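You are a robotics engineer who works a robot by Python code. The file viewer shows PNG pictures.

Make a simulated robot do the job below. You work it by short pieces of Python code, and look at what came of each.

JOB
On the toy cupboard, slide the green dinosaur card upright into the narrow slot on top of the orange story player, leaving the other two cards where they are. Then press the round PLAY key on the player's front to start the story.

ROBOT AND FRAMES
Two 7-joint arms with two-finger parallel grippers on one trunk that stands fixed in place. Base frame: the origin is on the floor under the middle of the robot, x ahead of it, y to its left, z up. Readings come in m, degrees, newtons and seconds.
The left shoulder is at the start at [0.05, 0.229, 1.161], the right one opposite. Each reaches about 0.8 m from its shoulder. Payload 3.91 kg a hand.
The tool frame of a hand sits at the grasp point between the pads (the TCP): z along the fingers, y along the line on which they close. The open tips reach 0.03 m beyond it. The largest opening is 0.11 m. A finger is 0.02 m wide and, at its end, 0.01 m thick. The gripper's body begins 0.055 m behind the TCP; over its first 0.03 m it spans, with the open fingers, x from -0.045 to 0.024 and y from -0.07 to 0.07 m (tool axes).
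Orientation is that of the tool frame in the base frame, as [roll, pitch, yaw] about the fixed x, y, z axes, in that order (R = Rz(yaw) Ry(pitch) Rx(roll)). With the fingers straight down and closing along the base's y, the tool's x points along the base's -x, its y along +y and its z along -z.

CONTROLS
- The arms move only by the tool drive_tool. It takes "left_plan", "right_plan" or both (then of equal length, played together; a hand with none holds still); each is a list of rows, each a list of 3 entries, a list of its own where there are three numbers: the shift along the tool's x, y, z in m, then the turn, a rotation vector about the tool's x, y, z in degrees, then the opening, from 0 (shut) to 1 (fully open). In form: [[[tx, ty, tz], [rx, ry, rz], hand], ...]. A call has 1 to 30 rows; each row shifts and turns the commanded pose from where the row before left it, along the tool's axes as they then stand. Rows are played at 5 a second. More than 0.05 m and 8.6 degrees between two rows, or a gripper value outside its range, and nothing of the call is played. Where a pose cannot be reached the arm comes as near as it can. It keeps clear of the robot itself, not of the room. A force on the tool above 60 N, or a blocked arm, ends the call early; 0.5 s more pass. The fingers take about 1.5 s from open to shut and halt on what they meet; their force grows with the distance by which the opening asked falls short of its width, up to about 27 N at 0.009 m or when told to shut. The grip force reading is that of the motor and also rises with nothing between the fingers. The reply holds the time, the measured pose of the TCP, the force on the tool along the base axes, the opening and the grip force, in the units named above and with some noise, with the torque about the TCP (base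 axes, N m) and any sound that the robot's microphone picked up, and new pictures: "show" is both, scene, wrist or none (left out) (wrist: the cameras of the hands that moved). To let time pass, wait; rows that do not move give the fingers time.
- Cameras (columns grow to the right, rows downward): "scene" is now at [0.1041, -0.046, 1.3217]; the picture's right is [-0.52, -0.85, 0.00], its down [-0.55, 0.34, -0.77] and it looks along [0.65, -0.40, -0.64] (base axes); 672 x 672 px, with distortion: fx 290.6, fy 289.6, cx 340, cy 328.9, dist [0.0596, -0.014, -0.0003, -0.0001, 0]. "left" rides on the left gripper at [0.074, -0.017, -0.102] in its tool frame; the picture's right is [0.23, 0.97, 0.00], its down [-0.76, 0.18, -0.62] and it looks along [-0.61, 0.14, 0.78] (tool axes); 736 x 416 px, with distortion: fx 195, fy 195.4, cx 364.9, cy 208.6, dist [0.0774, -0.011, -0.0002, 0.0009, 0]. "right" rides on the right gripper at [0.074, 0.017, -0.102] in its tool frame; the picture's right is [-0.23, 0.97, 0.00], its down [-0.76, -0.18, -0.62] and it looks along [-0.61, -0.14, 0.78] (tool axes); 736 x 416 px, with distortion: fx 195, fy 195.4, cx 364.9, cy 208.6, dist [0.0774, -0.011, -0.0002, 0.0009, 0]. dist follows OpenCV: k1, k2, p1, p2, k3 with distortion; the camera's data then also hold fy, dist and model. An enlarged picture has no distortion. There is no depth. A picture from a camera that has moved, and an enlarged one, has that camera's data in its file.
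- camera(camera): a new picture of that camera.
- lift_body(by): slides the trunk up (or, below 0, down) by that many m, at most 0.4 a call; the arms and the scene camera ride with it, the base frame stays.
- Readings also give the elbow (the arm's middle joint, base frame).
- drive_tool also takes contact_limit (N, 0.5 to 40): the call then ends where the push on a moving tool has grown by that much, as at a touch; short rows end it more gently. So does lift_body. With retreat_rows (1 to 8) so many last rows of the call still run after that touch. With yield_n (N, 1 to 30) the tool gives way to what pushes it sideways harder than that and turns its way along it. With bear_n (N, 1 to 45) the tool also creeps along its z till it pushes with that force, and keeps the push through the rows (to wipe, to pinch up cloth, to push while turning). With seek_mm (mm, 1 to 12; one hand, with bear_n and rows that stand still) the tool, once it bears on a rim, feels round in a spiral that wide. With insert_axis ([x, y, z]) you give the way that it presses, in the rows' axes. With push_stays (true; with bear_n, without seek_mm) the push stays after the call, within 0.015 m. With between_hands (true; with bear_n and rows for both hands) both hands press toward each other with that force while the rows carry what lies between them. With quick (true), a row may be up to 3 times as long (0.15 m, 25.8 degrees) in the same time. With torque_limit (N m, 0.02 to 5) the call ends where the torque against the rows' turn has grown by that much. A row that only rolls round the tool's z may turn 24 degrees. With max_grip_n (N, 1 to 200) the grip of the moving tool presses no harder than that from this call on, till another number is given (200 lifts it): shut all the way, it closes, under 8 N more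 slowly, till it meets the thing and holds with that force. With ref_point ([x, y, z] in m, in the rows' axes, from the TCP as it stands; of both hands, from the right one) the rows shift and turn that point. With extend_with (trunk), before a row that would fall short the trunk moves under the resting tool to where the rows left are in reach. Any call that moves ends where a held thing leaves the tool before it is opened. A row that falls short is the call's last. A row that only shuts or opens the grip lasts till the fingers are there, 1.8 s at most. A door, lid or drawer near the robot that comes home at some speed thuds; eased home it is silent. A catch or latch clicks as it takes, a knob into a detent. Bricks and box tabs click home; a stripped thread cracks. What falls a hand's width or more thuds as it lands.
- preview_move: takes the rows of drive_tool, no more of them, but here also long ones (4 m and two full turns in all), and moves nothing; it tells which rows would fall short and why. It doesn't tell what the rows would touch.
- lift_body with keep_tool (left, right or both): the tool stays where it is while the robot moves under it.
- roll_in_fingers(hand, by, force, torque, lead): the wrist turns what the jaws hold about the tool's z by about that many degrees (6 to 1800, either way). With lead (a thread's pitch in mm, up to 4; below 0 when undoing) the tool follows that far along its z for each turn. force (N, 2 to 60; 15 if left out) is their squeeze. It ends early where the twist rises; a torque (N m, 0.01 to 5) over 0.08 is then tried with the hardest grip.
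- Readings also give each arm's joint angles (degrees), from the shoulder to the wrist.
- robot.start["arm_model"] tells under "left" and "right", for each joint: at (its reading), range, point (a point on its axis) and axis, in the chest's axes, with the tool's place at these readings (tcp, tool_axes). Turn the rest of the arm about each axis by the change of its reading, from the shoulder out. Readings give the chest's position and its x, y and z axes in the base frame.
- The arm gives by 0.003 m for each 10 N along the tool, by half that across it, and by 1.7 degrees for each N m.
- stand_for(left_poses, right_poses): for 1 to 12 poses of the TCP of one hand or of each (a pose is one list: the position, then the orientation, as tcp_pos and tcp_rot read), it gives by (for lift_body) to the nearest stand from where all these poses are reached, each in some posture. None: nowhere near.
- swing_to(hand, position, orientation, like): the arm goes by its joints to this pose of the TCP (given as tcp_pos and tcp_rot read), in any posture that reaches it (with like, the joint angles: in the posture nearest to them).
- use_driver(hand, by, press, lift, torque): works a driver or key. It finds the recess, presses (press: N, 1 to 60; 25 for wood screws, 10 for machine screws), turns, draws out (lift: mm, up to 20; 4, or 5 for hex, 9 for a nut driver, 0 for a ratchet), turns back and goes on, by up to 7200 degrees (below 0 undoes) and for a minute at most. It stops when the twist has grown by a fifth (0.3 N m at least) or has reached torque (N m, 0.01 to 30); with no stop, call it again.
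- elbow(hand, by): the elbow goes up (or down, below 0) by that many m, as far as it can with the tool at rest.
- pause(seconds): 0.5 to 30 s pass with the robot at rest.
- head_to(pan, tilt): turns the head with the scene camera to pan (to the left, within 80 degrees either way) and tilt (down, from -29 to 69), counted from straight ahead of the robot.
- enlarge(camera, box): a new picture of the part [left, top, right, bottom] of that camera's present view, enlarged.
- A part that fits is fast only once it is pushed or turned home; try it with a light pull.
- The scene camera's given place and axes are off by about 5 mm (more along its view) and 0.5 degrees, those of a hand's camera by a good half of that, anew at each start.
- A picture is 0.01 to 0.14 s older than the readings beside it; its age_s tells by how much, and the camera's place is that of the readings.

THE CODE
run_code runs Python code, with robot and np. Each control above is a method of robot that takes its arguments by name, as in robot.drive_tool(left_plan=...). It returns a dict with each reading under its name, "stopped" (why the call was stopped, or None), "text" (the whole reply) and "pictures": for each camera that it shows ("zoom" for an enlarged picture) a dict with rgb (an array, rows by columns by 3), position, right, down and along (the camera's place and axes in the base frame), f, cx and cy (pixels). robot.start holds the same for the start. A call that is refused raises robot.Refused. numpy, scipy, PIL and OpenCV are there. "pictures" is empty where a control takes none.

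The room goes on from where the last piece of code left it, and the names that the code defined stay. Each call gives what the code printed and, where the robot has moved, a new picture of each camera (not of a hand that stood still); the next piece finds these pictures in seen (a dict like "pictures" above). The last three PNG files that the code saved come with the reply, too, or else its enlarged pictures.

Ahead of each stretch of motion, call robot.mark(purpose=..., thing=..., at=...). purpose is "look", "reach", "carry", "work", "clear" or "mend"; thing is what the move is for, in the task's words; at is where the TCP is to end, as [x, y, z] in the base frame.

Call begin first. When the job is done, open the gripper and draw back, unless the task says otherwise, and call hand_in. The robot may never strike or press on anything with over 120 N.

Request:
begin()

```text
The code runs in /workdir/runs/start0.
time: 0.0
left_tcp_pos: [0.4089, -0.0784, 1.1047]
left_tcp_rot: [-180.0, 0.0, -180.0]
left_contact_force: [0.0, 1.0, -0.2]
left_ft_torque: [0.0, 0.0, 0.0]
left_width: 0.1099
left_grasp_force: 0.0
left_joint angles: [95.2, -1.8, -71.3, 80.5, 92.3, -109.1, 83.6]
left_elbow: [0.3568, 0.2001, 1.1967]
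right_tcp_pos: [0.3076, -0.3816, 1.1186]
right_tcp_rot: [180.0, 0.0, -180.0]
right_contact_force: [-0.4, 0.8, 0.1]
right_ft_torque: [-0.01, 0.02, 0.04]
right_width: 0.1101
right_grasp_force: 0.1
right_joint angles: [10.0, 103.8, 12.3, 121.1, -66.3, 101.4, -146.2]
right_elbow: [0.0543, -0.527, 1.2423]
trunk travel left (down, up): [-0.381, 0.122]
chest position: [0.0002, -0.0002, 1.1611]
chest axes: [[1.0, 0.0, 0.0], [0.0, 1.0, 0.0], [0.0, 0.0, 1.0]]
head pan, tilt: [-31.6, 39.9]
at 0 s; pictures: scene, right, left
```

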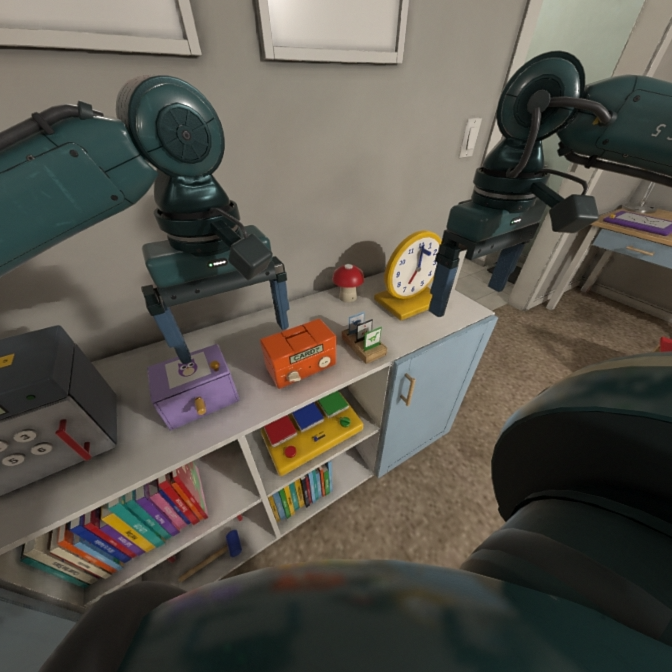

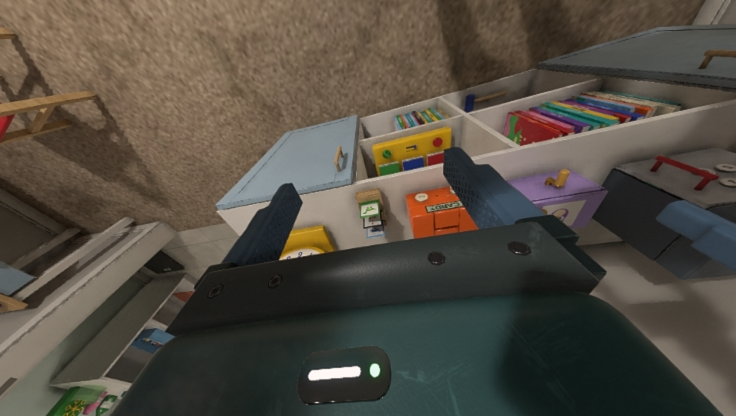

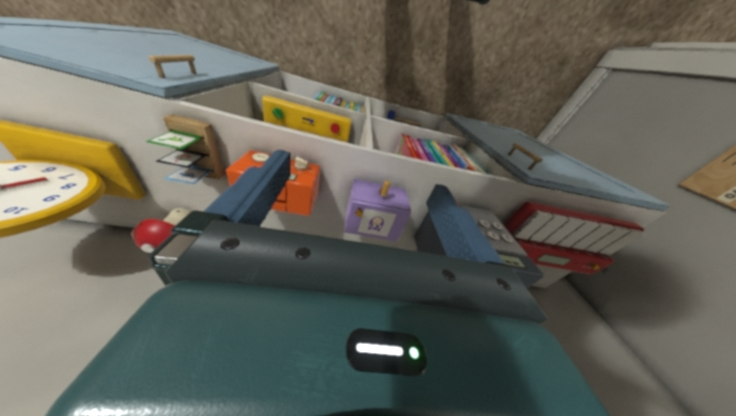

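```python
from PIL import Image
print(robot.start.keys())
for k,v in robot.start['pictures'].items():
    print(k, {a:b for a,b in v.items() if a!='rgb'})
print(robot.start['arm_model'])
z1=robot.enlarge(camera='scene', box=[250,290,400,400])
print(z1['text'])
print({a:b for a,b in z1['pictures']['zoom'].items() if a!='rgb'}, z1['pictures']['zoom']['rgb'].shape)
z2=robot.enlarge(camera='right', box=[340,170,490,250])
z3=robot.enlarge(camera='left', box=[135,100,335,230])
```

```text
dict_keys(['stopped', 'text', 'time', 'left_tcp_pos', 'left_tcp_rot', 'left_contact_force', 'left_ft_torque', 'left_width', 'left_grasp_force', 'left_joint angles', 'left_elbow', 'right_tcp_pos', 'right_tcp_rot', 'right_contact_force', 'right_ft_torque', 'right_width', 'right_grasp_force', 'right_joint angles', 'right_elbow', 'trunk travel left (down, up)', 'chest position', 'chest axes', 'head pan, tilt', 'pictures', 'arm_model'])
scene {'position': array([ 0.1041, -0.046 ,  1.3217]), 'right': array([-0.524 , -0.8517,  0.    ]), 'down': array([-0.5466,  0.3363, -0.7669]), 'along': array([ 0.6531, -0.4019, -0.6418]), 'f': 290.6, 'cx': 340.0, 'cy': 328.9, 'fy': 289.6, 'dist': array([ 0.0596, -0.014 , -0.0003, -0.0001,  0.    ]), 'model': 'radial', 'age_s': 0.025}
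right {'position': array([ 0.2344, -0.3642,  1.2225]), 'right': array([2.277e-01, 9.738e-01, 3.000e-04]), 'down': array([ 0.7613, -0.1783,  0.6233]), 'along': array([ 0.607 , -0.1417, -0.782 ]), 'f': 195.0, 'cx': 364.9, 'cy': 208.6, 'fy': 195.4, 'dist': array([ 0.0774, -0.011 , -0.0002,  0.0009,  0.    ]), 'model': 'radial', 'age_s': 0.031}
left {'position': array([ 0.3355, -0.0965,  1.2077]), 'right': array([-0.2283,  0.9736, -0.0015]), 'down': array([0.7618, 0.1796, 0.6223]), 'along': array([ 0.6062,  0.1409, -0.7827]), 'f': 195.0, 'cx': 364.9, 'cy': 208.6, 'fy': 195.4, 'dist': array([ 0.0774, -0.011 , -0.0002,  0.0009,  0.    ]), 'model': 'radial', 'age_s': 0.029}
{'left': {'at': [95.2, -1.84, -71.27, 80.48, 92.26, -109.12, 83.6], 'range': [[-66.0, 170.0], [-23.0, 147.0], [-147.0, 147.0], [2.0, 144.0], [-164.0, 164.0], [-115.0, 115.0], [-172.0, 172.0]], 'point': [[0.05, 0.1646, 0.0], [0.05, 0.229, 0.0], [0.1426, 0.226, 0.0084], [0.3574, 0.2001, 0.0344], [0.3874, 0.1125, 0.0666], [0.409, -0.079, 0.1335], [0.409, -0.079, 0.0785]], 'axis': [[0.0, -1.0, 0.0], [-0.0907, 0.0, 0.9959], [-0.9954, 0.0321, -0.0906], [0.0756, -0.321, -0.9441], [-0.1061, 0.9388, -0.3277], [-0.9937, -0.1122, 0.0003], [0.0003, 0.0001, 1.0]], 'slides': [False, False, False, False, False, False, False], 'tcp': [0.409, -0.079, -0.0565], 'tool_axes': [[-1.0, -0.0008, 0.0003], [-0.0008, 1.0, -0.0001], [-0.0003, -0.0001, -1.0]]}, 'right': {'at': [10.0, 103.83, 12.3, 121.09, -66.28, 101.44, -146.23], 'range': [[-66.0, 170.0], [-23.0, 147.0], [-147.0, 147.0], [2.0, 144.0], [-164.0, 164.0], [-115.0, 115.0], [-172.0, 172.0]], 'point': [[0.05, -0.1646, 0.0], [0.05, -0.229, 0.0], [0.0461, -0.3193, 0.0219], [0.0557, -0.529, 0.0804], [0.1427, -0.4928, 0.1073], [0.3089, -0.3816, 0.1478], [0.3089, -0.3816, 0.0928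]], 'axis': [[0.0, -1.0, 0.0], [-0.9848, 0.0, -0.1737], [-0.0415, -0.971, 0.2354], [-0.3745, 0.2335, 0.8973], [0.8147, 0.545, 0.1982], [-0.556, 0.8312, -0.0001], [0.0, -0.0002, -1.0]], 'slides': [False, False, False, False, False, False, False], 'tcp': [0.3089, -0.3816, -0.0422], 'tool_axes': [[-1.0, -0.0002, 0.0], [-0.0002, 1.0, -0.0002], [0.0, -0.0002, -1.0]]}}
4.50 times; it has an f, cx and cy of its own
{'position': array([ 0.1041, -0.046 ,  1.3217]), 'right': array([-0.524 , -0.8517,  0.    ]), 'down': array([-0.5466,  0.3363, -0.7669]), 'along': array([ 0.6531, -0.4019, -0.6418]), 'f': 1308.1, 'cx': 402.5, 'cy': 263.6, 'age_s': 0.025} (672, 672, 3)
at 0 s; pictures: 002_zoom.png, 003_zoom.png, 004_zoom.png
```

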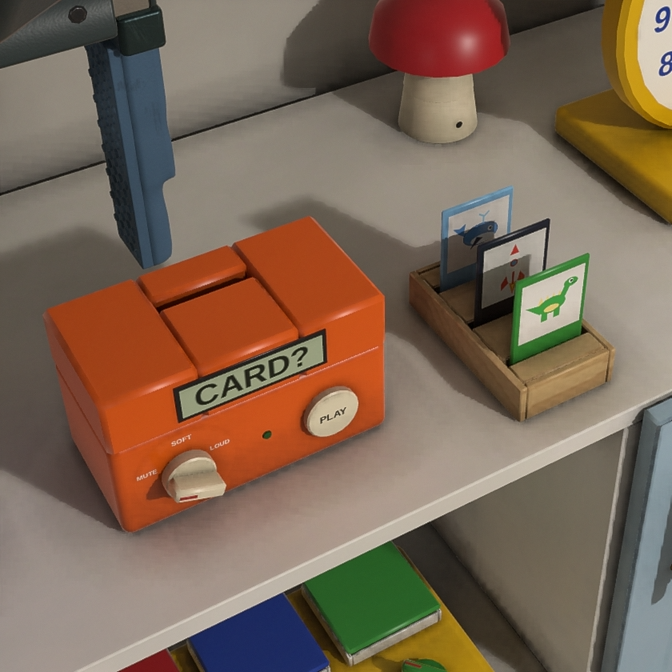

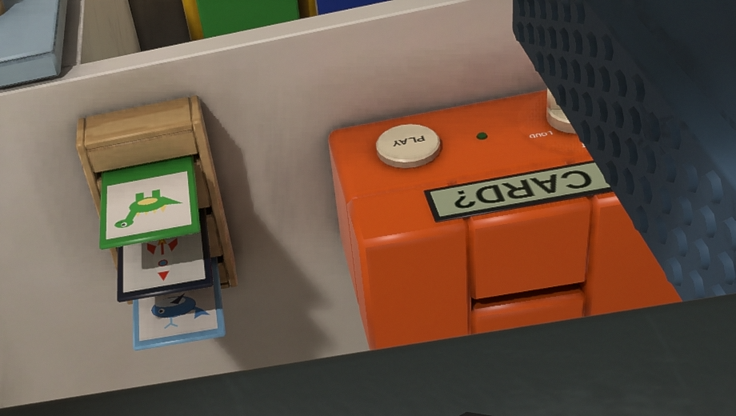

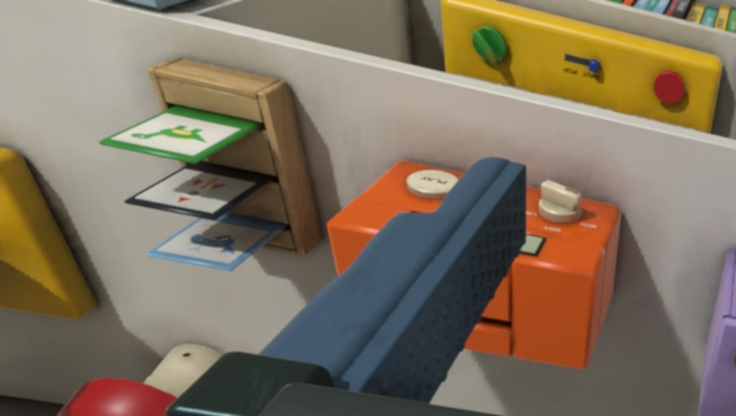

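```python
Z={}
def zoom(name,cam,box):
    r=robot.enlarge(camera=cam, box=box)
    Z[name]=r['pictures']['zoom']
    Image.fromarray(Z[name]['rgb']).save(name+'.png')
    return Z[name]
Z['s0']=z1['pictures']['zoom'];Z['r0']=z2['pictures']['zoom'];Z['l0']=z3['pictures']['zoom']
zoom('s_card','scene',[335,305,397,367])
zoom('r_card','right',[340,186,420,240])
zoom('l_card','left',[140,110,240,190])
for k in Z: print(k,Z[k]['f'],Z[k]['cx'],Z[k]['cy'])
```

```text
s0 1308.1 402.5 263.6
r0 980.9 125.2 200.9
l0 638.0 765.7 346.3
s_card 3143.7 55.6 259.0
r_card 1509.8 252.5 174.0
l_card 1051.9 1256.9 509.1
at 0 s; pictures: s_card.png, r_card.png, l_card.png
```

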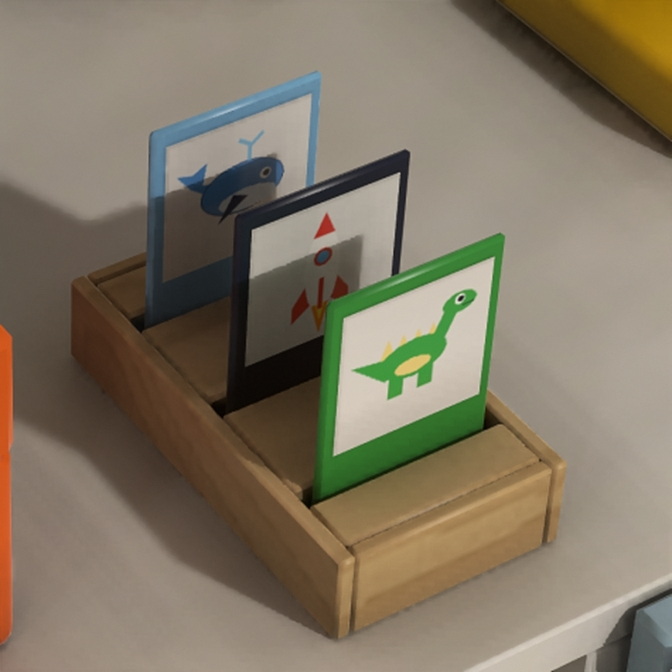

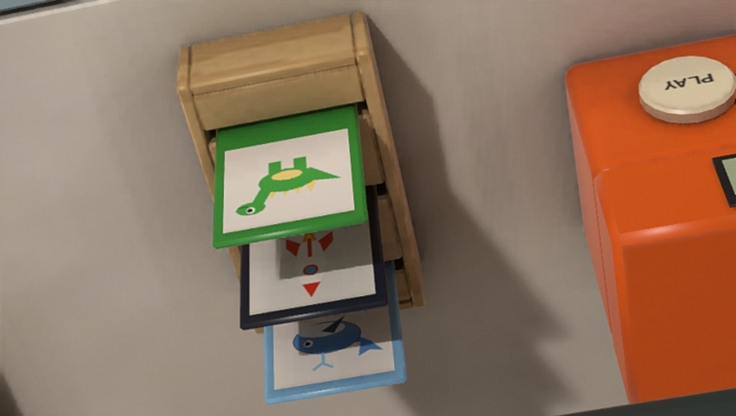

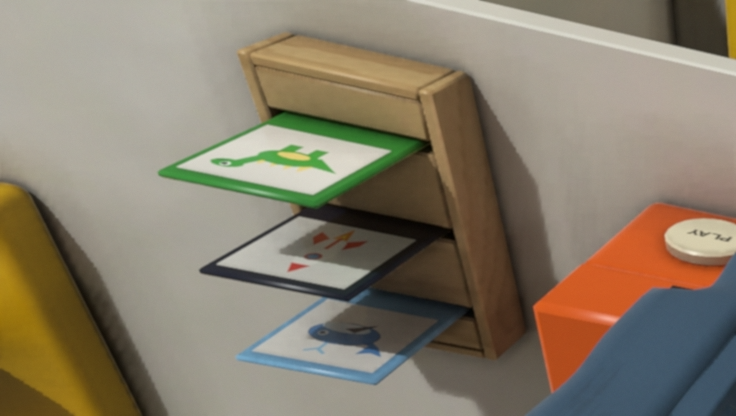

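```python
np.set_printoptions(precision=4,suppress=True)
def ray(p,u,v):
    d=p['along']+p['right']*(u-p['cx'])/p['f']+p['down']*(v-p['cy'])/p.get('fy',p['f'])
    return np.array(p['position']), d/np.linalg.norm(d)
def tri(obs):
    A=np.zeros((3,3));b=np.zeros(3);R=[]
    for n,u,v in obs:
        o,d=ray(Z[n],u,v);M=np.eye(3)-np.outer(d,d);A+=M;b+=M@o;R.append((o,M))
    x=np.linalg.solve(A,b)
    return x,np.array([np.linalg.norm(M@(x-o)) for o,M in R])
def proj(p,x):
    d=np.array(x)-p['position'];z=d@p['along']
    return np.array([p['cx']+p['f']*(d@p['right'])/z,p['cy']+p.get('fy',p['f'])*(d@p['down'])/z])
pts={
'g_TL':[('s_card',329,300),('r_card',366,219),('l_card',313,206)],
'g_TR':[('s_card',503,234),('r_card',214,246),('l_card',160,173)],
'gw_TL':[('s_card',342,318),('r_card',354,209),('l_card',314,195)],
'gw_TR':[('s_card',495,257),('r_card',223,233),('l_card',177,167)],
'gw_BL':[('s_card',333,456),('r_card',347,128),('l_card',391,150)],
'gw_BR':[('s_card',479,394),('r_card',224,151),('l_card',266,125)],
'k_TL':[('s_card',236,213),('r_card',386,303),('l_card',346,299)],
'k_TR':[('s_card',408,151),('r_card',241,327),('l_card',201,271)],
'b_TL':[('s_card',151,132),('r_card',405,380),('l_card',375,383)],
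'b_TR':[('s_card',319,71),('r_card',266,402),('l_card',237,358)],
'st_FL_bot':[('s_card',341,639),('r_card',364,12),('l_card',468,72)],
'st_FR_bot':[('s_card',556,539),('r_card',181,46),('l_card',286,33)],
}
for k,o in pts.items(): print(k,*tri(o))
zoom('s_pl','scene',[258,315,340,397])
zoom('r_pl','right',[400,185,490,240])
zoom('s_slot','scene',[275,318,320,363])
```

```text
g_TL [ 0.5647 -0.4035  0.8294] [0.0054 0.0025 0.0032]
g_TR [ 0.5661 -0.4573  0.8263] [0.0059 0.0034 0.0028]
gw_TL [ 0.5642 -0.4073  0.8228] [0.0058 0.003  0.003 ]
gw_TR [ 0.5644 -0.4539  0.8222] [0.0063 0.0035 0.0031]
gw_BL [ 0.5637 -0.4074  0.7769] [0.0058 0.0031 0.003 ]
gw_BR [ 0.5643 -0.4543  0.7759] [0.0062 0.0033 0.0034]
k_TL [ 0.6044 -0.4034  0.8292] [0.0054 0.0028 0.0028]
k_TR [ 0.6057 -0.4571  0.8268] [0.0062 0.0034 0.003 ]
b_TL [ 0.6439 -0.4032  0.8295] [0.0059 0.0032 0.0028]
b_TR [ 0.6448 -0.4565  0.8281] [0.0064 0.0035 0.003 ]
st_FL_bot [ 0.5403 -0.3949  0.738 ] [0.0062 0.0035 0.0031]
st_FR_bot [ 0.5416 -0.4666  0.7354] [0.006  0.0031 0.0036]
at 0 s; pictures: s_pl.png, r_pl.png, s_slot.png
```

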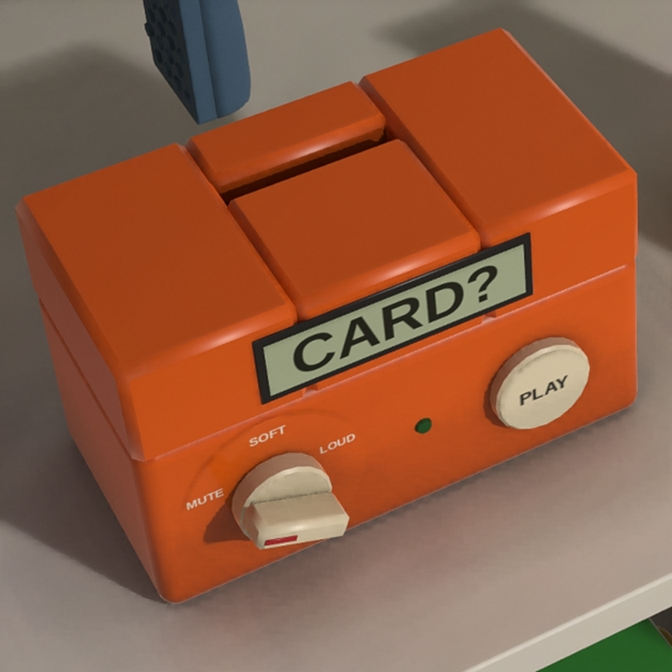

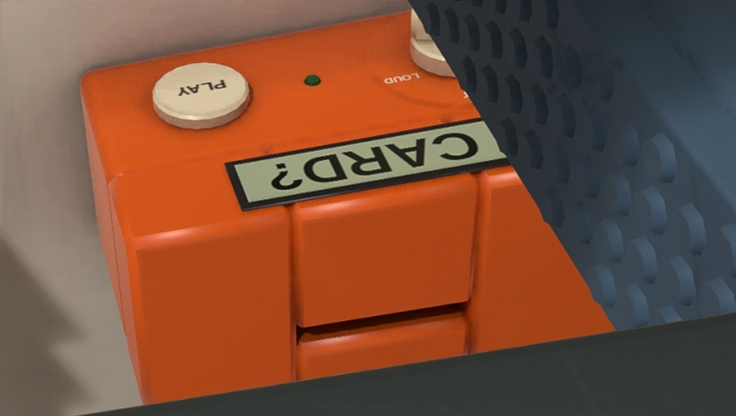

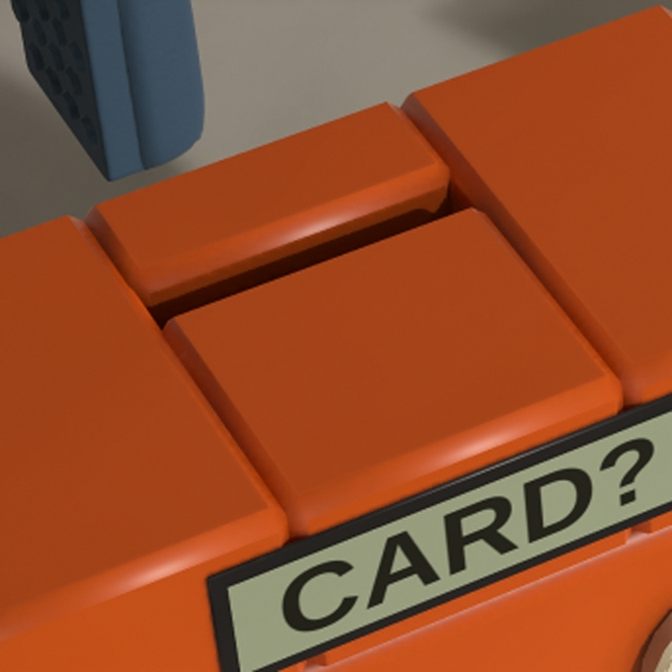

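```python
zoom('l_pl','left',[225,140,330,220])
pts.update({
'play':[('s_pl',543,388),('r_pl',201,89),('l0',433,181)],
'led':[('s_pl',424,426),('r_pl',313,80)],
'disp_TR':[('s_pl',530,234),('r_pl',243,209)],
'disp_BR':[('s_pl',531,293),('r_pl',225,163)],
'dispi_TR':[('s_pl',524,244),('r_pl',248,202)],
'dispi_BR':[('s_pl',526,291),('r_pl',234,164)],
'slot_R':[('s_slot',455,200),('r_pl',297,333)],
'slot_L':[('s_slot',155,316),('r_pl',467,306)],
'fb_FR':[('s_slot',622,390),('r_pl',291,215)],
'fb_FL':[('s_slot',288,520),('r_pl',477,185)],
'top_FR':[('s_pl',634,176),('r_pl',133,240),('l0',329,223)],
'bot_FR':[('s_pl',634,402),('r_pl',83,72),('l0',402,161)],
})
for k,o in pts.items(): print(k,*tri(o))
```

```text
g_TL [ 0.5647 -0.4035  0.8294] [0.0054 0.0025 0.0032]
g_TR [ 0.5661 -0.4573  0.8263] [0.0059 0.0034 0.0028]
gw_TL [ 0.5642 -0.4073  0.8228] [0.0058 0.003  0.003 ]
gw_TR [ 0.5644 -0.4539  0.8222] [0.0063 0.0035 0.0031]
gw_BL [ 0.5637 -0.4074  0.7769] [0.0058 0.0031 0.003 ]
gw_BR [ 0.5643 -0.4543  0.7759] [0.0062 0.0033 0.0034]
k_TL [ 0.6044 -0.4034  0.8292] [0.0054 0.0028 0.0028]
k_TR [ 0.6057 -0.4571  0.8268] [0.0062 0.0034 0.003 ]
b_TL [ 0.6439 -0.4032  0.8295] [0.0059 0.0032 0.0028]
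b_TR [ 0.6448 -0.4565  0.8281] [0.0064 0.0035 0.003 ]
st_FL_bot [ 0.5403 -0.3949  0.738 ] [0.0062 0.0035 0.0031]
st_FR_bot [ 0.5416 -0.4666  0.7354] [0.006  0.0031 0.0036]
play [ 0.5733 -0.2842  0.776 ] [0.0054 0.0025 0.0034]
led [ 0.5746 -0.2441  0.7782] [0.0038 0.0038]
disp_TR [ 0.5741 -0.284   0.8404] [0.004 0.004]
disp_BR [ 0.5752 -0.2839  0.8147] [0.0038 0.0038]
dispi_TR [ 0.5739 -0.2817  0.8376] [0.004 0.004]
dispi_BR [ 0.5737 -0.2815  0.8178] [0.0037 0.0037]
slot_R [ 0.635  -0.2677  0.8424] [0.0039 0.0039]
slot_L [ 0.6317 -0.211   0.8452] [0.0042 0.0042]
fb_FR [ 0.5778 -0.2692  0.8429] [0.0043 0.0043]
fb_FL [ 0.5785 -0.2101  0.8431] [0.0042 0.0042]
top_FR [ 0.5801 -0.3219  0.8427] [0.0057 0.0024 0.0036]
bot_FR [ 0.5825 -0.3223  0.7394] [0.0054 0.0026 0.0032]
at 0 s; pictures: l_pl.png
```

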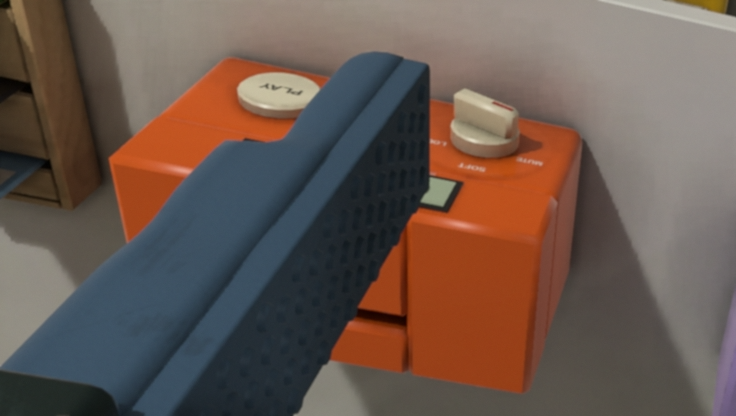

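```python
from scipy.spatial.transform import Rotation as Rot, Slerp
from scipy.optimize import least_squares
def R_of(rpy): return Rot.from_euler('xyz',rpy,degrees=True).as_matrix()
def rpy_of(R): return Rot.from_matrix(R).as_euler('xyz',degrees=True)
RA=np.array([[0,1,0],[1,0,0],[0,0,-1.]]).T   # tool x=+Y, y=+X
RB=np.array([[0,-1,0],[-1,0,0],[0,0,-1.]]).T # tool x=-Y, y=-X
st=robot.start
p0=np.array(st['right_tcp_pos']);R0=R_of(st['right_tcp_rot'])
def rows_from(p,R,poses):
    rows=[]
    for (q,S,g) in poses:
        t=R.T@(np.array(q)-p); rv=Rot.from_matrix(R.T@S).as_rotvec(degrees=True)
        rows.append([[float(a) for a in t],[float(a) for a in rv],float(g)]); p=np.array(q);R=S
    return rows
Ry=lambda a: Rot.from_euler('y',a,degrees=True).as_matrix()
Rz=lambda a: Rot.from_euler('z',a,degrees=True).as_matrix()
Rx=lambda a: Rot.from_euler('x',a,degrees=True).as_matrix()
for nm,Rg in (('A',RA),('B',RB)):
    Rp=Ry(-50)@Rg
    poses=[([0.565,-0.43,0.90],Rg,0.3),([0.565,-0.43,0.83],Rg,0.3),([0.565,-0.43,0.95],Rg,0.3),([0.633,-0.239,0.95],Rg,.3),([0.633,-0.239,0.88],Rg,.3),([0.633,-0.239,0.95],Rg,.3),([0.52,-0.284,0.90],Ry(-25)@Rg,.3),([0.52,-0.284,0.80],Rp,0),([0.55,-0.284,0.80],Rp,0)]
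    r=robot.preview_move(right_plan=rows_from(p0,R0,poses))
    print(nm,r['text'])
    r=robot.stand_for(right_poses=[list(map(float,list(q)+list(rpy_of(S)))) for q,S,g in poses])
    print(r['text'])
am=st['arm_model']['right']
def fk(q,chest=np.array([0,0,1.1611])):
    T=np.eye(4);P=[]
    for i in range(7):
        a=np.array(am['axis'][i]);pt=np.array(am['point'][i])
        P.append((T@np.r_[pt,1])[:3]+chest)
        Rr=Rot.from_rotvec(a/np.linalg.norm(a)*np.radians(q[i]-am['at'][i])).as_matrix()
        M=np.eye(4);M[:3,:3]=Rr;M[:3,3]=pt-Rr@pt;T=T@M
    return (T@np.r_[am['tcp'],1])[:3]+chest, T[:3,:3]@np.array(am['tool_axes']).T,P
lo=np.array(am['range'])[:,0];hi=np.array(am['range'])[:,1]
def ik(p,R,q0):
    f=lambda q: np.r_[(fk(q)[0]-p)*1000,Rot.from_matrix(fk(q)[1].T@R).as_rotvec(degrees=True)*3,(q-q0)*0.02]
    s=least_squares(f,np.clip(q0,lo+.01,hi-.01),bounds=(lo,hi));return s.x,np.linalg.norm(s.fun[:6])
for nm,Rg in (('A',RA),('B',RB)):
    Rp=Ry(-50)@Rg
    poses=[([0.565,-0.43,0.90],Rg,0.3),([0.565,-0.43,0.83],Rg,0.3),([0.565,-0.43,0.95],Rg,0.3),([0.633,-0.239,0.95],Rg,.3),([0.633,-0.239,0.88],Rg,.3),([0.633,-0.239,0.95],Rg,.3),([0.52,-0.284,0.90],Ry(-25)@Rg,.3),([0.52,-0.284,0.80],Rp,0),([0.55,-0.284,0.80],Rp,0)]
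    q=np.array(am['at']);p=p0;R=R0
    for (pp,S,g) in poses:
        sl=Slerp([0,1],Rot.from_matrix([R,S]))
        for t in np.linspace(0,1,8)[1:]:
            q,e=ik(p+(np.array(pp)-p)*t,sl(t).as_matrix(),q)
        p=np.array(pp);R=S
        print(nm,pp,q.round(0),round(e,2),fk(q)[2][3].round(3))
```

```text
A right hand would fall short: row 1, 2, 3, 4, 5, 6, 7, 8, 9 (row 1: joint 1, 2 at its end (1 is at the shoulder); short by 0.014 m and 3.0 degrees; another posture of the arm reaches the last pose; with extend_with the robot looks for a place from which the rows are in reach)
by: None
B right hand would fall short: row 1, 2, 3, 4, 5, 6, 7, 8, 9 (row 1: joint 7 at its end (1 is at the shoulder); short by 0.255 m and 67.0 degrees; another posture of the arm reaches the last pose; with extend_with the robot looks for a place from which the rows are in reach)
by: None
A [0.565, -0.43, 0.9] [-66. 147.  14.  62. -32.  53. -95.] 9.46 [ 0.298 -0.394  1.25 ]
A [0.565, -0.43, 0.83] [-66. 147.   8.  72. -31.  35. -94.] 42.73 [ 0.297 -0.396  1.249]
A [0.565, -0.43, 0.95] [-63. 147.  17.  58. -34.  63. -95.] 0.0 [ 0.293 -0.393  1.263]
A [0.633, -0.239, 0.95] [-66. 147.  45.  75. -61.  54. -62.] 57.81 [ 0.3   -0.386  1.257]
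A [0.633, -0.239, 0.88] [-66. 147.  35.  81. -60.  40. -61.] 81.68 [ 0.3   -0.388  1.254]
A [0.633, -0.239, 0.95] [-66. 147.  45.  75. -61.  54. -62.] 57.81 [ 0.3   -0.386  1.257]
A [0.52, -0.284, 0.9] [ -59.  138.   29.  105. -105.   34.  -22.] 0.01 [ 0.263 -0.429  1.267]
A [0.52, -0.284, 0.8] [ -66.  147.   16.  108. -164.   32.   41.] 52.1 [ 0.298 -0.393  1.25 ]
A [0.55, -0.284, 0.8] [ -66.  147.   16.  104. -164.   27.   40.] 57.6 [ 0.298 -0.393  1.251]
B [0.565, -0.43, 0.9] [ -64.  147.   -5.   64. -164.  -45. -133.] 66.77 [ 0.292 -0.399  1.255]
B [0.565, -0.43, 0.83] [ -66.  147.   -3.   74. -164.  -28. -136.] 67.15 [ 0.295 -0.399  1.248]
B [0.565, -0.43, 0.95] [ -58.  147.   -7.   64. -164.  -51. -132.] 72.9 [ 0.281 -0.4    1.28 ]
B [0.633, -0.239, 0.95] [ -60.  147.   17.   82. -164.  -24. -129.] 128.23 [ 0.287 -0.393  1.276]
B [0.633, -0.239, 0.88] [ -66.  147.   19.   83. -164.  -15. -132.] 123.88 [ 0.298 -0.392  1.251]
B [0.633, -0.239, 0.95] [ -60.  147.   17.   82. -164.  -24. -129.] 128.23 [ 0.287 -0.393  1.276]
B [0.52, -0.284, 0.9] [ -54.  147.   15.  109. -126.   22. -172.] 17.74 [ 0.273 -0.393  1.301]
B [0.52, -0.284, 0.8] [ -66.  147.   16.  108. -164.   32. -139.] 52.08 [ 0.298 -0.393  1.25 ]
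B [0.55, -0.284, 0.8] [ -66.  147.   16.  104. -164.   27. -140.] 57.58 [ 0.298 -0.393  1.251]
at 0 s; pictures: scene
```

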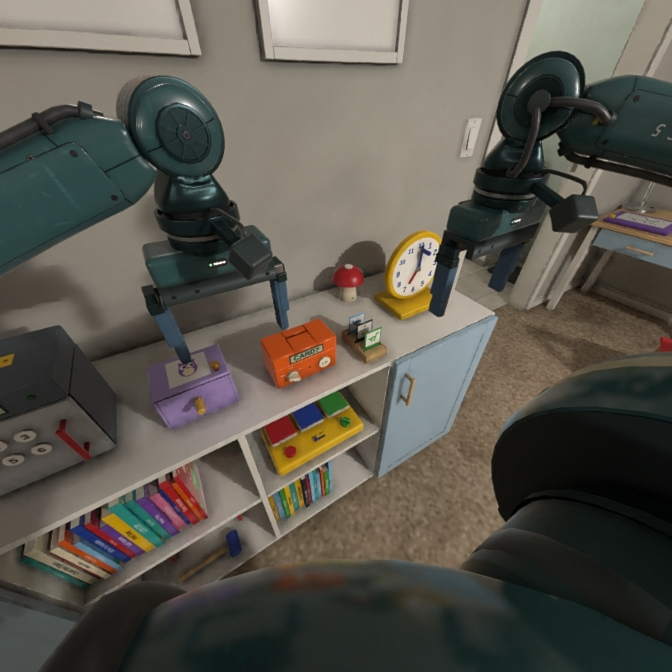

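```python
def P6(q,S): return list(map(float,list(q)+list(rpy_of(S))))
for nm,Rg in (('A',RA),('B',RB)):
    Rp=Ry(-50)@Rg
    poses=[([0.565,-0.43,0.90],Rg,0.3),([0.565,-0.43,0.83],Rg,0.3),([0.565,-0.43,0.95],Rg,0.3),([0.633,-0.239,0.95],Rg,.3),([0.633,-0.239,0.88],Rg,.3),([0.633,-0.239,0.95],Rg,.3),([0.52,-0.284,0.90],Ry(-25)@Rg,.3),([0.52,-0.284,0.80],Rp,0),([0.55,-0.284,0.80],Rp,0)]
    for q,S,g in poses:
        print(nm,q,robot.stand_for(right_poses=[P6(q,S)])['text'])
    for seed in ([80,30,60,50,-80,80,-60],[60,20,10,50,-10,100,-60],[100,10,120,50,-140,80,-60],[80,30,60,50,100,-80,60]):
        q=np.array(seed,float);p=np.array(poses[0][0]);R=Rg
        print('seed',seed)
        for (pp,S,g) in poses:
            sl=Slerp([0,1],Rot.from_matrix([R,S]))
            for t in np.linspace(0,1,4)[1:]:
                q,e=ik(p+(np.array(pp)-p)*t,sl(t).as_matrix(),q)
            p=np.array(pp);R=S
            print('  ',nm,pp,q.round(0),round(e,2),fk(q)[2][3].round(3))
```

```text
A [0.565, -0.43, 0.9] by: 0.0
A [0.565, -0.43, 0.83] by: -0.1
A [0.565, -0.43, 0.95] by: 0.0
A [0.633, -0.239, 0.95] by: None
A [0.633, -0.239, 0.88] by: None
A [0.633, -0.239, 0.95] by: None
A [0.52, -0.284, 0.9] by: 0.0
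A [0.52, -0.284, 0.8] by: 0.0
A [0.55, -0.284, 0.8] by: 0.0
seed [80, 30, 60, 50, -80, 80, -60]
   A [0.565, -0.43, 0.9] [  55.   35.  -22.   56. -141.  105.  -94.] 0.0 [ 0.273 -0.399  1.027]
   A [0.565, -0.43, 0.83] [  51.   32.  -23.   50. -142.   95.  -96.] 0.0 [ 0.267 -0.389  1.007]
   A [0.565, -0.43, 0.95] [  59.   35.  -22.   58. -140.  111.  -93.] 0.0 [ 0.281 -0.403  1.046]
   A [0.633, -0.239, 0.95] [  70.   12.  -30.   42. -147.  106.  -79.] 0.01 [ 0.343 -0.282  1.073]
   A [0.633, -0.239, 0.88] [  65.   11.  -31.   38. -148.   97.  -81.] 0.0 [ 0.335 -0.276  1.048]
   A [0.633, -0.239, 0.95] [  70.   12.  -30.   42. -147.  106.  -79.] 0.0 [ 0.343 -0.282  1.073]
   A [0.52, -0.284, 0.9] [  28.   32.  -17.  105. -148.   97.  -68.] 0.0 [ 0.193 -0.387  0.935]
   A [0.52, -0.284, 0.8] [   5.   33.  -16.  104. -164.   52.  -65.] 8.14 [ 0.094 -0.391  0.9  ]
   A [0.55, -0.284, 0.8] [  18.   41.  -32.   97. -164.   49.  -51.] 5.37 [ 0.139 -0.424  0.936]
seed [60, 20, 10, 50, -10, 100, -60]
   A [0.565, -0.43, 0.9] [  66.   45.  -56.   56. -113.   94.  -85.] 0.0 [ 0.265 -0.438  1.078]
   A [0.565, -0.43, 0.83] [  61.   42.  -57.   50. -114.   85.  -88.] 0.0 [ 0.266 -0.424  1.053]
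   A [0.565, -0.43, 0.95] [  71.   46.  -55.   58. -112.  100.  -84.] 0.0 [ 0.268 -0.441  1.097]
   A [0.633, -0.239, 0.95] [  78.   19.  -60.   42. -117.   98.  -72.] 0.01 [ 0.344 -0.314  1.107]
   A [0.633, -0.239, 0.88] [  72.   17.  -61.   38. -119.   90.  -74.] 0.0 [ 0.34  -0.305  1.078]
   A [0.633, -0.239, 0.95] [  78.   19.  -60.   42. -117.   98.  -72.] 0.0 [ 0.344 -0.314  1.107]
   A [0.52, -0.284, 0.9] [  50.   54.  -55.  105. -128.   78.  -47.] 0.01 [ 0.206 -0.471  1.046]
   A [0.52, -0.284, 0.8] [   6.   33.  -17.  104. -164.   52.  -64.] 8.14 [ 0.095 -0.394  0.902]
   A [0.55, -0.284, 0.8] [  18.   41.  -32.   97. -164.   49.  -51.] 5.37 [ 0.139 -0.424  0.936]
seed [100, 10, 120, 50, -140, 80, -60]
   A [0.565, -0.43, 0.9] [ 107.    7.  147.   56.   35.   58. -127.] 0.0 [ 0.348 -0.279  1.233]
   A [0.565, -0.43, 0.83] [  96.    8.  147.   50.   40.   55. -128.] 0.0 [ 0.355 -0.284  1.178]
   A [0.565, -0.43, 0.95] [ 112.    5.  143.   58.   37.   63. -128.] 0.0 [ 0.342 -0.268  1.26 ]
   A [0.633, -0.239, 0.95] [ 105.  -11.  145.   42.   39.   71. -104.] 0.01 [ 0.35  -0.18   1.224]
   A [0.633, -0.239, 0.88] [  96.  -10.  146.   38.   39.   66. -103.] 0.0 [ 0.357 -0.188  1.179]
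   A [0.633, -0.239, 0.95] [ 105.  -11.  145.   42.   39.   71. -104.] 0.0 [ 0.35  -0.18   1.224]
   A [0.52, -0.284, 0.9] [ 119.  -23.  147.  103.  100.   36. -172.] 6.39 [ 0.312 -0.118  1.285]
   A [0.52, -0.284, 0.8] [  96.  -23.  137.   90.  123.   41. -172.] 80.36 [ 0.341 -0.121  1.177]
   A [0.55, -0.284, 0.8] [  92.  -23.  132.   84.  127.   43. -172.] 68.8 [ 0.341 -0.122  1.156]
seed [80, 30, 60, 50, 100, -80, 60]
   A [0.565, -0.43, 0.9] [  53.   31.  -14.   56.   31. -108.   83.] 0.0 [ 0.277 -0.383  1.016]
   A [0.565, -0.43, 0.83] [ 49.  29. -14.  50.  30. -98.  81.] 0.0 [ 0.27  -0.375  0.998]
   A [0.565, -0.43, 0.95] [  58.   31.  -14.   58.   31. -114.   83.] 0.0 [ 0.286 -0.387  1.036]
   A [0.633, -0.239, 0.95] [  69.    9.  -21.   42.   24. -108.   98.] 0.01 [ 0.343 -0.27   1.066]
   A [0.633, -0.239, 0.88] [ 64.   8. -22.  38.  23. -99.  97.] 0.0 [ 0.335 -0.266  1.043]
   A [0.633, -0.239, 0.95] [  69.    9.  -21.   42.   24. -108.   98.] 0.0 [ 0.343 -0.27   1.067]
   A [0.52, -0.284, 0.9] [  26.   24.   -9.  105.   24. -101.  105.] 0.0 [ 0.193 -0.351  0.914]
   A [0.52, -0.284, 0.8] [  3.  21.  -7. 104.  11. -54. 105.] 0.0 [ 0.083 -0.338  0.872]
   A [0.55, -0.284, 0.8] [  8.  20.  -9.  98.  11. -54. 103.] 0.0 [ 0.112 -0.333  0.875]
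B [0.565, -0.43, 0.9] by: 0.0
B [0.565, -0.43, 0.83] by: -0.1
B [0.565, -0.43, 0.95] by: 0.0
B [0.633, -0.239, 0.95] by: None
B [0.633, -0.239, 0.88] by: None
B [0.633, -0.239, 0.95] by: None
B [0.52, -0.284, 0.9] by: 0.0
B [0.52, -0.284, 0.8] by: 0.0
B [0.55, -0.284, 0.8] by: 0.0
seed [80, 30, 60, 50, -80, 80, -60]
   B [0.565, -0.43, 0.9] [  52.   24.   -1.   56. -164.  110.   76.] 0.0 [ 0.286 -0.356  1.005]
   B [0.565, -0.43, 0.83] [  49.   23.   -1.   50. -164.  100.   76.] 0.0 [ 0.277 -0.351  0.987]
   B [0.565, -0.43, 0.95] [  57.   29.   -8.   58. -156.  115.   80.] 0.01 [ 0.291 -0.375  1.03 ]
   B [0.633, -0.239, 0.95] [  68.    7.  -15.   42. -162.  108.   95.] 0.01 [ 0.343 -0.26   1.063]
   B [0.633, -0.239, 0.88] [  63.    6.  -16.   38. -163.   99.   95.] 0.0 [ 0.334 -0.257  1.04 ]
   B [0.633, -0.239, 0.95] [  68.    7.  -15.   42. -162.  108.   95.] 0.0 [ 0.343 -0.26   1.063]
   B [0.52, -0.284, 0.9] [  25.   18.   -5.  105. -161.  103.   99.] 0.0 [ 0.194 -0.324  0.903]
   B [0.52, -0.284, 0.8] [   5.   33.  -16.  104. -164.   52.  115.] 8.13 [ 0.094 -0.391  0.9  ]
   B [0.55, -0.284, 0.8] [  18.   41.  -33.   97. -164.   49.  129.] 5.36 [ 0.139 -0.424  0.936]
seed [60, 20, 10, 50, -10, 100, -60]
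   B [0.565, -0.43, 0.9] [83. -6. 92. 56. 94. 84. 40.] 0.0 [ 0.358 -0.215  1.123]
   B [0.565, -0.43, 0.83] [77. -4. 94. 50. 97. 77. 43.] 0.0 [ 0.352 -0.229  1.088]
   B [0.565, -0.43, 0.95] [88. -7. 90. 58. 92. 89. 39.] 0.0 [ 0.36  -0.21   1.148]
   B [0.633, -0.239, 0.95] [ 88. -20.  89.  42.  91.  88.  68.] 0.01 [ 0.348 -0.143  1.149]
   B [0.633, -0.239, 0.88] [ 81. -18.  91.  38.  93.  81.  70.] 0.0 [ 0.348 -0.155  1.115]
   B [0.633, -0.239, 0.95] [ 88. -20.  89.  42.  91.  88.  68.] 0.0 [ 0.348 -0.143  1.149]
   B [0.52, -0.284, 0.9] [ 35. -23.  32. 105. 155. 100.  54.] 0.0 [ 0.231 -0.118  0.934]
   B [0.52, -0.284, 0.8] [ 11. -23.  23. 103. 164.  59.  66.] 36.31 [ 0.124 -0.115  0.882]
   B [0.55, -0.284, 0.8] [ 18. -23.  27.  97. 164.  58.  64.] 32.6 [ 0.155 -0.116  0.891]
seed [100, 10, 120, 50, -140, 80, -60]
   B [0.565, -0.43, 0.9] [ 107.    7.  147.   56. -145.  -58. -127.] 0.0 [ 0.348 -0.279  1.233]
   B [0.565, -0.43, 0.83] [  96.    8.  147.   50. -140.  -55. -128.] 0.0 [ 0.355 -0.284  1.178]
   B [0.565, -0.43, 0.95] [ 112.    5.  143.   58. -143.  -63. -128.] 0.0 [ 0.342 -0.268  1.26 ]
   B [0.633, -0.239, 0.95] [ 105.  -11.  145.   42. -141.  -71. -104.] 0.01 [ 0.35  -0.18   1.224]
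   B [0.633, -0.239, 0.88] [  96.  -10.  146.   38. -141.  -66. -103.] 0.0 [ 0.357 -0.188  1.179]
   B [0.633, -0.239, 0.95] [ 105.  -11.  145.   42. -141.  -71. -104.] 0.0 [ 0.35  -0.18   1.224]
   B [0.52, -0.284, 0.9] [ 119.  -23.  147.  103.  -80.  -36. -172.] 6.32 [ 0.312 -0.118  1.285]
   B [0.52, -0.284, 0.8] [  96.  -23.  137.   90.  -57.  -41. -172.] 80.32 [ 0.341 -0.121  1.178]
   B [0.55, -0.284, 0.8] [  92.  -23.  132.   84.  -53.  -43. -172.] 68.75 [ 0.341 -0.122  1.156]
seed [80, 30, 60, 50, 100, -80, 60]
   B [0.565, -0.43, 0.9] [  58.   39.  -35.   56.   51. -101.  -90.] 0.0 [ 0.268 -0.417  1.045]
   B [0.565, -0.43, 0.83] [ 54.  37. -36.  50.  49. -92. -92.] 0.0 [ 0.265 -0.405  1.023]
   B [0.565, -0.43, 0.95] [  63.   40.  -34.   58.   51. -107.  -89.] 0.0 [ 0.274 -0.42   1.064]
   B [0.633, -0.239, 0.95] [  72.   15.  -41.   42.   45. -103.  -76.] 0.01 [ 0.343 -0.296  1.084]
   B [0.633, -0.239, 0.88] [ 67.  14. -42.  38.  43. -95. -78.] 0.0 [ 0.337 -0.289  1.058]
   B [0.633, -0.239, 0.95] [  72.   15.  -41.   42.   45. -103.  -76.] 0.0 [ 0.343 -0.296  1.084]
   B [0.52, -0.284, 0.9] [ 34.  42. -30. 105.  41. -90. -58.] 0.01 [ 0.196 -0.43   0.975]
   B [0.52, -0.284, 0.8] [ 10.  41. -28. 104.  10. -50. -49.] 0.01 [ 0.108 -0.424  0.926]
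   B [0.55, -0.284, 0.8] [ 15.  38. -30.  98.  12. -49. -52.] 0.0 [ 0.133 -0.413  0.925]
at 0 s; pictures: scene
```

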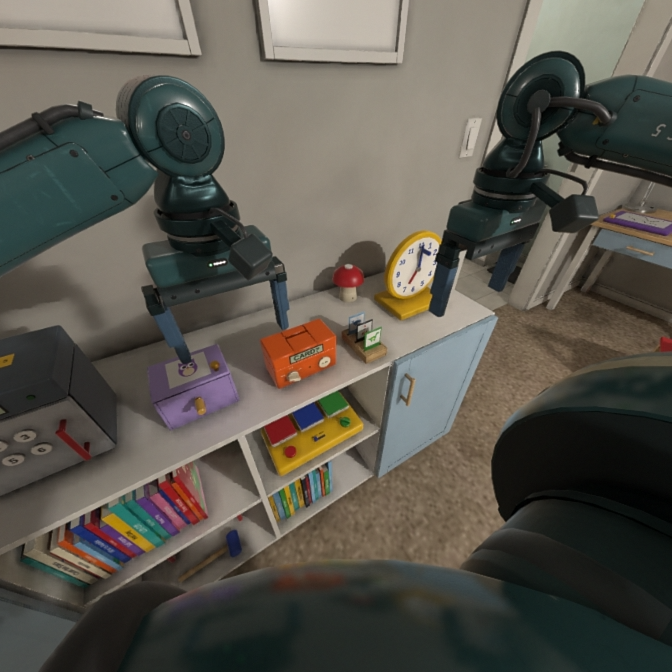

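```python
for nm,Rg in (('A',RA),('B',RB)):
    for q in ([0.565,-0.43,0.83],[0.633,-0.239,0.95],[0.633,-0.239,0.88],[0.645,-0.239,0.88],[0.66,-0.239,0.88]):
        print(nm,q,robot.preview_move(right_plan=rows_from(p0,R0,[(q,Rg,.3)]))['text'])
for x in (0.60,0.61,0.62,0.625,0.63):
    print(x,robot.stand_for(right_poses=[P6([x,-0.239,0.95],RA)])['text'])
# surroundings
def onplane(n,u,v,z):
    o,d=ray(Z[n],u,v);return o+d*(z-o[2])/d[2]
print('wall',onplane('s0',0,196,.737),onplane('s0',380,76,.737))
print('front edge',onplane('s0',100,660,.737),onplane('s0',640,410,.737))
print('mushroom',onplane('s0',438,125,.737),'clock base',onplane('s0',557,135,.737),onplane('s0',670,222,.737))
print('player top',[onplane('s_pl',u,v,.843) for u,v in ((20,200),(122,370),(636,172),(503,28))])
```

```text
A [0.565, -0.43, 0.83] right hand would fall short: row 1 (row 1: joint 1, 2 at its end (1 is at the shoulder); short by 0.054 m and 12.0 degrees; another posture of the arm reaches the last pose; with extend_with the robot looks for a place from which the rows are in reach)
A [0.633, -0.239, 0.95] right hand would fall short: row 1 (row 1: joint 1, 2 at its end (1 is at the shoulder); short by 0.084 m and 19.0 degrees; another posture of the arm reaches the last pose; with extend_with the robot looks for a place from which the rows are in reach)
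A [0.633, -0.239, 0.88] right hand would fall short: row 1 (row 1: joint 1, 2 at its end (1 is at the shoulder); short by 0.111 m and 23.0 degrees; another posture of the arm reaches the last pose; with extend_with the robot looks for a place from which the rows are in reach)
A [0.645, -0.239, 0.88] right hand would fall short: row 1 (row 1: joint 1, 2 at its end (1 is at the shoulder); short by 0.121 m and 24.0 degrees; another posture of the arm reaches the last pose; with extend_with the robot looks for a place from which the rows are in reach)
A [0.66, -0.239, 0.88] right hand would fall short: row 1 (row 1: joint 1, 2 at its end (1 is at the shoulder); short by 0.133 m and 27.0 degrees; the last pose is in reach with the trunk moved by -0.1 m; with extend_with the robot looks for a place from which the rows are in reach)
B [0.565, -0.43, 0.83] right hand would fall short: row 1 (row 1: joint 7 at its end (1 is at the shoulder); short by 0.291 m and 67.0 degrees; another posture of the arm reaches the last pose; with extend_with the robot looks for a place from which the rows are in reach)
B [0.633, -0.239, 0.95] right hand would fall short: row 1 (row 1: joint 1, 7 at its end (1 is at the shoulder); short by 0.25 m and 58.0 degrees; another posture of the arm reaches the last pose; with extend_with the robot looks for a place from which the rows are in reach)
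B [0.633, -0.239, 0.88] right hand would fall short: row 1 (row 1: joint 1, 7 at its end (1 is at the shoulder); short by 0.273 m and 58.0 degrees; another posture of the arm reaches the last pose; with extend_with the robot looks for a place from which the rows are in reach)
B [0.645, -0.239, 0.88] right hand would fall short: row 1 (row 1: joint 1, 7 at its end (1 is at the shoulder); short by 0.282 m and 58.0 degrees; another posture of the arm reaches the last pose; with extend_with the robot looks for a place from which the rows are in reach)
B [0.66, -0.239, 0.88] right hand would fall short: row 1 (row 1: joint 1, 7 at its end (1 is at the shoulder); short by 0.292 m and 58.0 degrees; the last pose is in reach with the trunk moved by -0.1 m; with extend_with the robot looks for a place from which the rows are in reach)
0.6 by: 0.0
0.61 by: 0.0
0.62 by: 0.0
0.625 by: 0.0
0.63 by: 0.0
wall [ 0.9222 -0.1987  0.737 ] [ 0.9182 -0.5248  0.737 ]
front edge [ 0.5112 -0.1149  0.737 ] [ 0.5033 -0.463   0.737 ]
mushroom [ 0.8309 -0.5265  0.737 ] clock base [ 0.7699 -0.5989  0.737 ] [ 0.6376 -0.6017  0.737 ]
player top [array([ 0.6595, -0.1584,  0.843 ]), array([ 0.5768, -0.1581,  0.843 ]), array([ 0.5734, -0.3226,  0.843 ]), array([ 0.6575, -0.3223,  0.843 ])]
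at 0 s; pictures: scene
```

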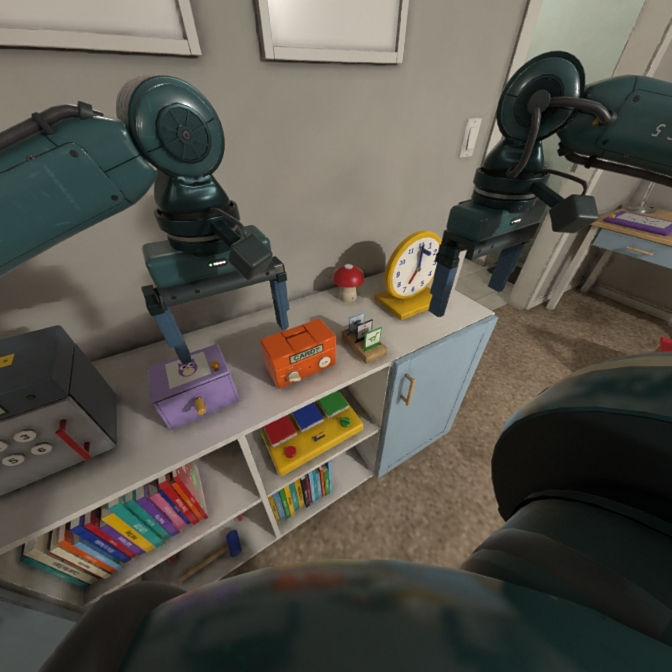

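```python
q0=np.array(am['at'])
for seed in ([66,45,-56,56,-113,94,-85],[80,48,-75,58,-95,90,-80]):
    q1,e=ik(np.array([0.565,-0.43,0.95]),RA,np.array(seed,float))
    print(q1.round(1),e)
    for t in np.linspace(0,1,9):
        p,R,P=fk(q0+(q1-q0)*t); print('  ',p.round(3),R[:,2].round(2),P[3].round(3))
# press posture scan
def ik3(p,R,q0,q3):
    f=lambda q: np.r_[(fk(q)[0]-p)*1000,Rot.from_matrix(fk(q)[1].T@R).as_rotvec(degrees=True)*3,(q[2]-q3)]
    s=least_squares(f,q0);return s.x,np.linalg.norm(s.fun[:6])
for pit in (30,35,40,45):
    for q3 in (-30,-45,-60,-75):
        q,e=ik3(np.array([0.53,-0.284,0.795]),Ry(-pit)@RA,np.array([50,54,-55,105,-128,78,-47.]),q3)
        print(pit,q.round(0),round(e,2),fk(q)[2][3].round(3))
```

```text
[  70.7   46.2  -55.2   57.9 -112.4   99.7  -84.3] 0.0007497971730450845
   [ 0.309 -0.382  1.119] [ 0. -0. -1.] [ 0.056 -0.529  1.242]
   [ 0.338 -0.418  1.106] [ 0.07  0.09 -0.99] [ 0.058 -0.537  1.202]
   [ 0.367 -0.449  1.083] [ 0.11  0.16 -0.98] [ 0.07  -0.539  1.165]
   [ 0.397 -0.468  1.052] [ 0.13  0.21 -0.97] [ 0.092 -0.536  1.132]
   [ 0.429 -0.476  1.019] [ 0.12  0.23 -0.96] [ 0.121 -0.527  1.107]
   [ 0.463 -0.472  0.987] [ 0.1   0.23 -0.97] [ 0.156 -0.512  1.089]
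   [ 0.498 -0.46   0.963] [ 0.06  0.19 -0.98] [ 0.193 -0.493  1.082]
   [ 0.532 -0.445  0.95 ] [ 0.02  0.12 -0.99] [ 0.232 -0.469  1.084]
   [ 0.565 -0.43   0.95 ] [ 0.  0. -1.] [ 0.268 -0.441  1.097]
[ 81.1  49.3 -77.1  57.9 -98.2  92.1 -82.2] 0.0005915412538750964
   [ 0.309 -0.382  1.119] [ 0. -0. -1.] [ 0.056 -0.529  1.242]
   [ 0.336 -0.414  1.101] [ 0.05  0.12 -0.99] [ 0.057 -0.537  1.204]
   [ 0.364 -0.439  1.073] [ 0.08  0.21 -0.97] [ 0.069 -0.539  1.168]
   [ 0.394 -0.452  1.038] [ 0.09  0.28 -0.96] [ 0.091 -0.536  1.138]
   [ 0.427 -0.454  1.003] [ 0.07  0.31 -0.95] [ 0.121 -0.528  1.115]
   [ 0.461 -0.447  0.972] [ 0.05  0.3  -0.95] [ 0.156 -0.515  1.103]
   [ 0.496 -0.437  0.95 ] [ 0.02  0.25 -0.97] [ 0.194 -0.497  1.101]
   [ 0.531 -0.43   0.941] [-0.    0.15 -0.99] [ 0.232 -0.476  1.111]
   [ 0.565 -0.43   0.95 ] [ 0.  0. -1.] [ 0.265 -0.451  1.132]
30 [  23.   38.  -30.   96. -151.   71.  -61.] 0.0 [ 0.163 -0.41   0.935]
30 [  31.   46.  -45.   96. -145.   65.  -51.] 0.0 [ 0.179 -0.441  0.974]
30 [  41.   51.  -60.   96. -141.   60.  -44.] 0.0 [ 0.195 -0.458  1.008]
30 [  51.   53.  -75.   96. -139.   55.  -37.] 0.0 [ 0.21  -0.466  1.04 ]
35 [  20.   39.  -30.   98. -154.   65.  -59.] 0.0 [ 0.151 -0.415  0.934]
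35 [  28.   47.  -45.   98. -150.   61.  -48.] 0.0 [ 0.168 -0.445  0.972]
35 [  38.   52.  -60.   98. -148.   56.  -40.] 0.0 [ 0.185 -0.462  1.007]
35 [  49.   55.  -75.   98. -146.   52.  -32.] 0.0 [ 0.202 -0.47   1.037]
40 [  17.   40.  -30.  100. -159.   60.  -56.] 0.0 [ 0.139 -0.419  0.932]
40 [  26.   48.  -45.  100. -156.   56.  -44.] 0.0 [ 0.158 -0.449  0.97 ]
40 [  36.   53.  -60.  100. -155.   52.  -35.] 0.0 [ 0.177 -0.465  1.004]
40 [  47.   55.  -75.  100. -154.   49.  -26.] 0.0 [ 0.194 -0.473  1.034]
45 [  15.   40.  -30.  101. -164.   55.  -53.] 0.0 [ 0.128 -0.421  0.93 ]
45 [  23.   48.  -45.  101. -163.   51.  -40.] 0.0 [ 0.149 -0.451  0.968]
45 [  34.   53.  -60.  101. -163.   49.  -29.] 0.0 [ 0.169 -0.467  1.001]
45 [  45.   56.  -75.  101. -163.   47.  -20.] 0.0 [ 0.187 -0.475  1.03 ]
at 0 s; pictures: none, as the robot has not moved
```

```python
robot.mark(purpose='reach',thing='green dinosaur card',at=[0.565,-0.43,0.835])
r=robot.swing_to(hand='right',position=[0.563,-0.43,0.945],orientation=[float(a) for a in rpy_of(RA)],like=[70.7,46.2,-55.2,57.9,-112.4,99.7,-84.3])
print(r['text'])
```

```text
time: 2.5
left_tcp_pos: [0.4089, -0.0783, 1.1048]
left_tcp_rot: [-180.0, 0.0, -179.9]
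left_contact_force: [0.2, -0.4, -0.2]
left_ft_torque: [0.03, -0.01, -0.01]
left_width: 0.1099
left_grasp_force: 0.0
left_joint angles: [95.3, -1.9, -71.2, 80.4, 92.3, -109.2, 83.6]
left_elbow: [0.357, 0.2029, 1.1939]
right_tcp_pos: [0.5646, -0.4302, 0.9446]
right_tcp_rot: [-179.9, 0.0, 90.0]
right_contact_force: [0.5, 0.5, -0.5]
right_ft_torque: [0.01, 0.01, -0.02]
right_width: 0.1101
right_grasp_force: 0.0
right_joint angles: [70.8, 46.7, -56.9, 58.2, -111.2, 98.8, -83.8]
right_elbow: [0.2669, -0.4444, 1.0981]
trunk travel left (down, up): [-0.381, 0.122]
chest position: [-0.0, 0.0009, 1.1612]
chest axes: [[1.0, 0.0, 0.0], [0.0, 1.0, 0.0], [0.0, 0.0, 1.0]]
head pan, tilt: [-31.6, 39.9]
at 2 s; pictures: scene, right
```

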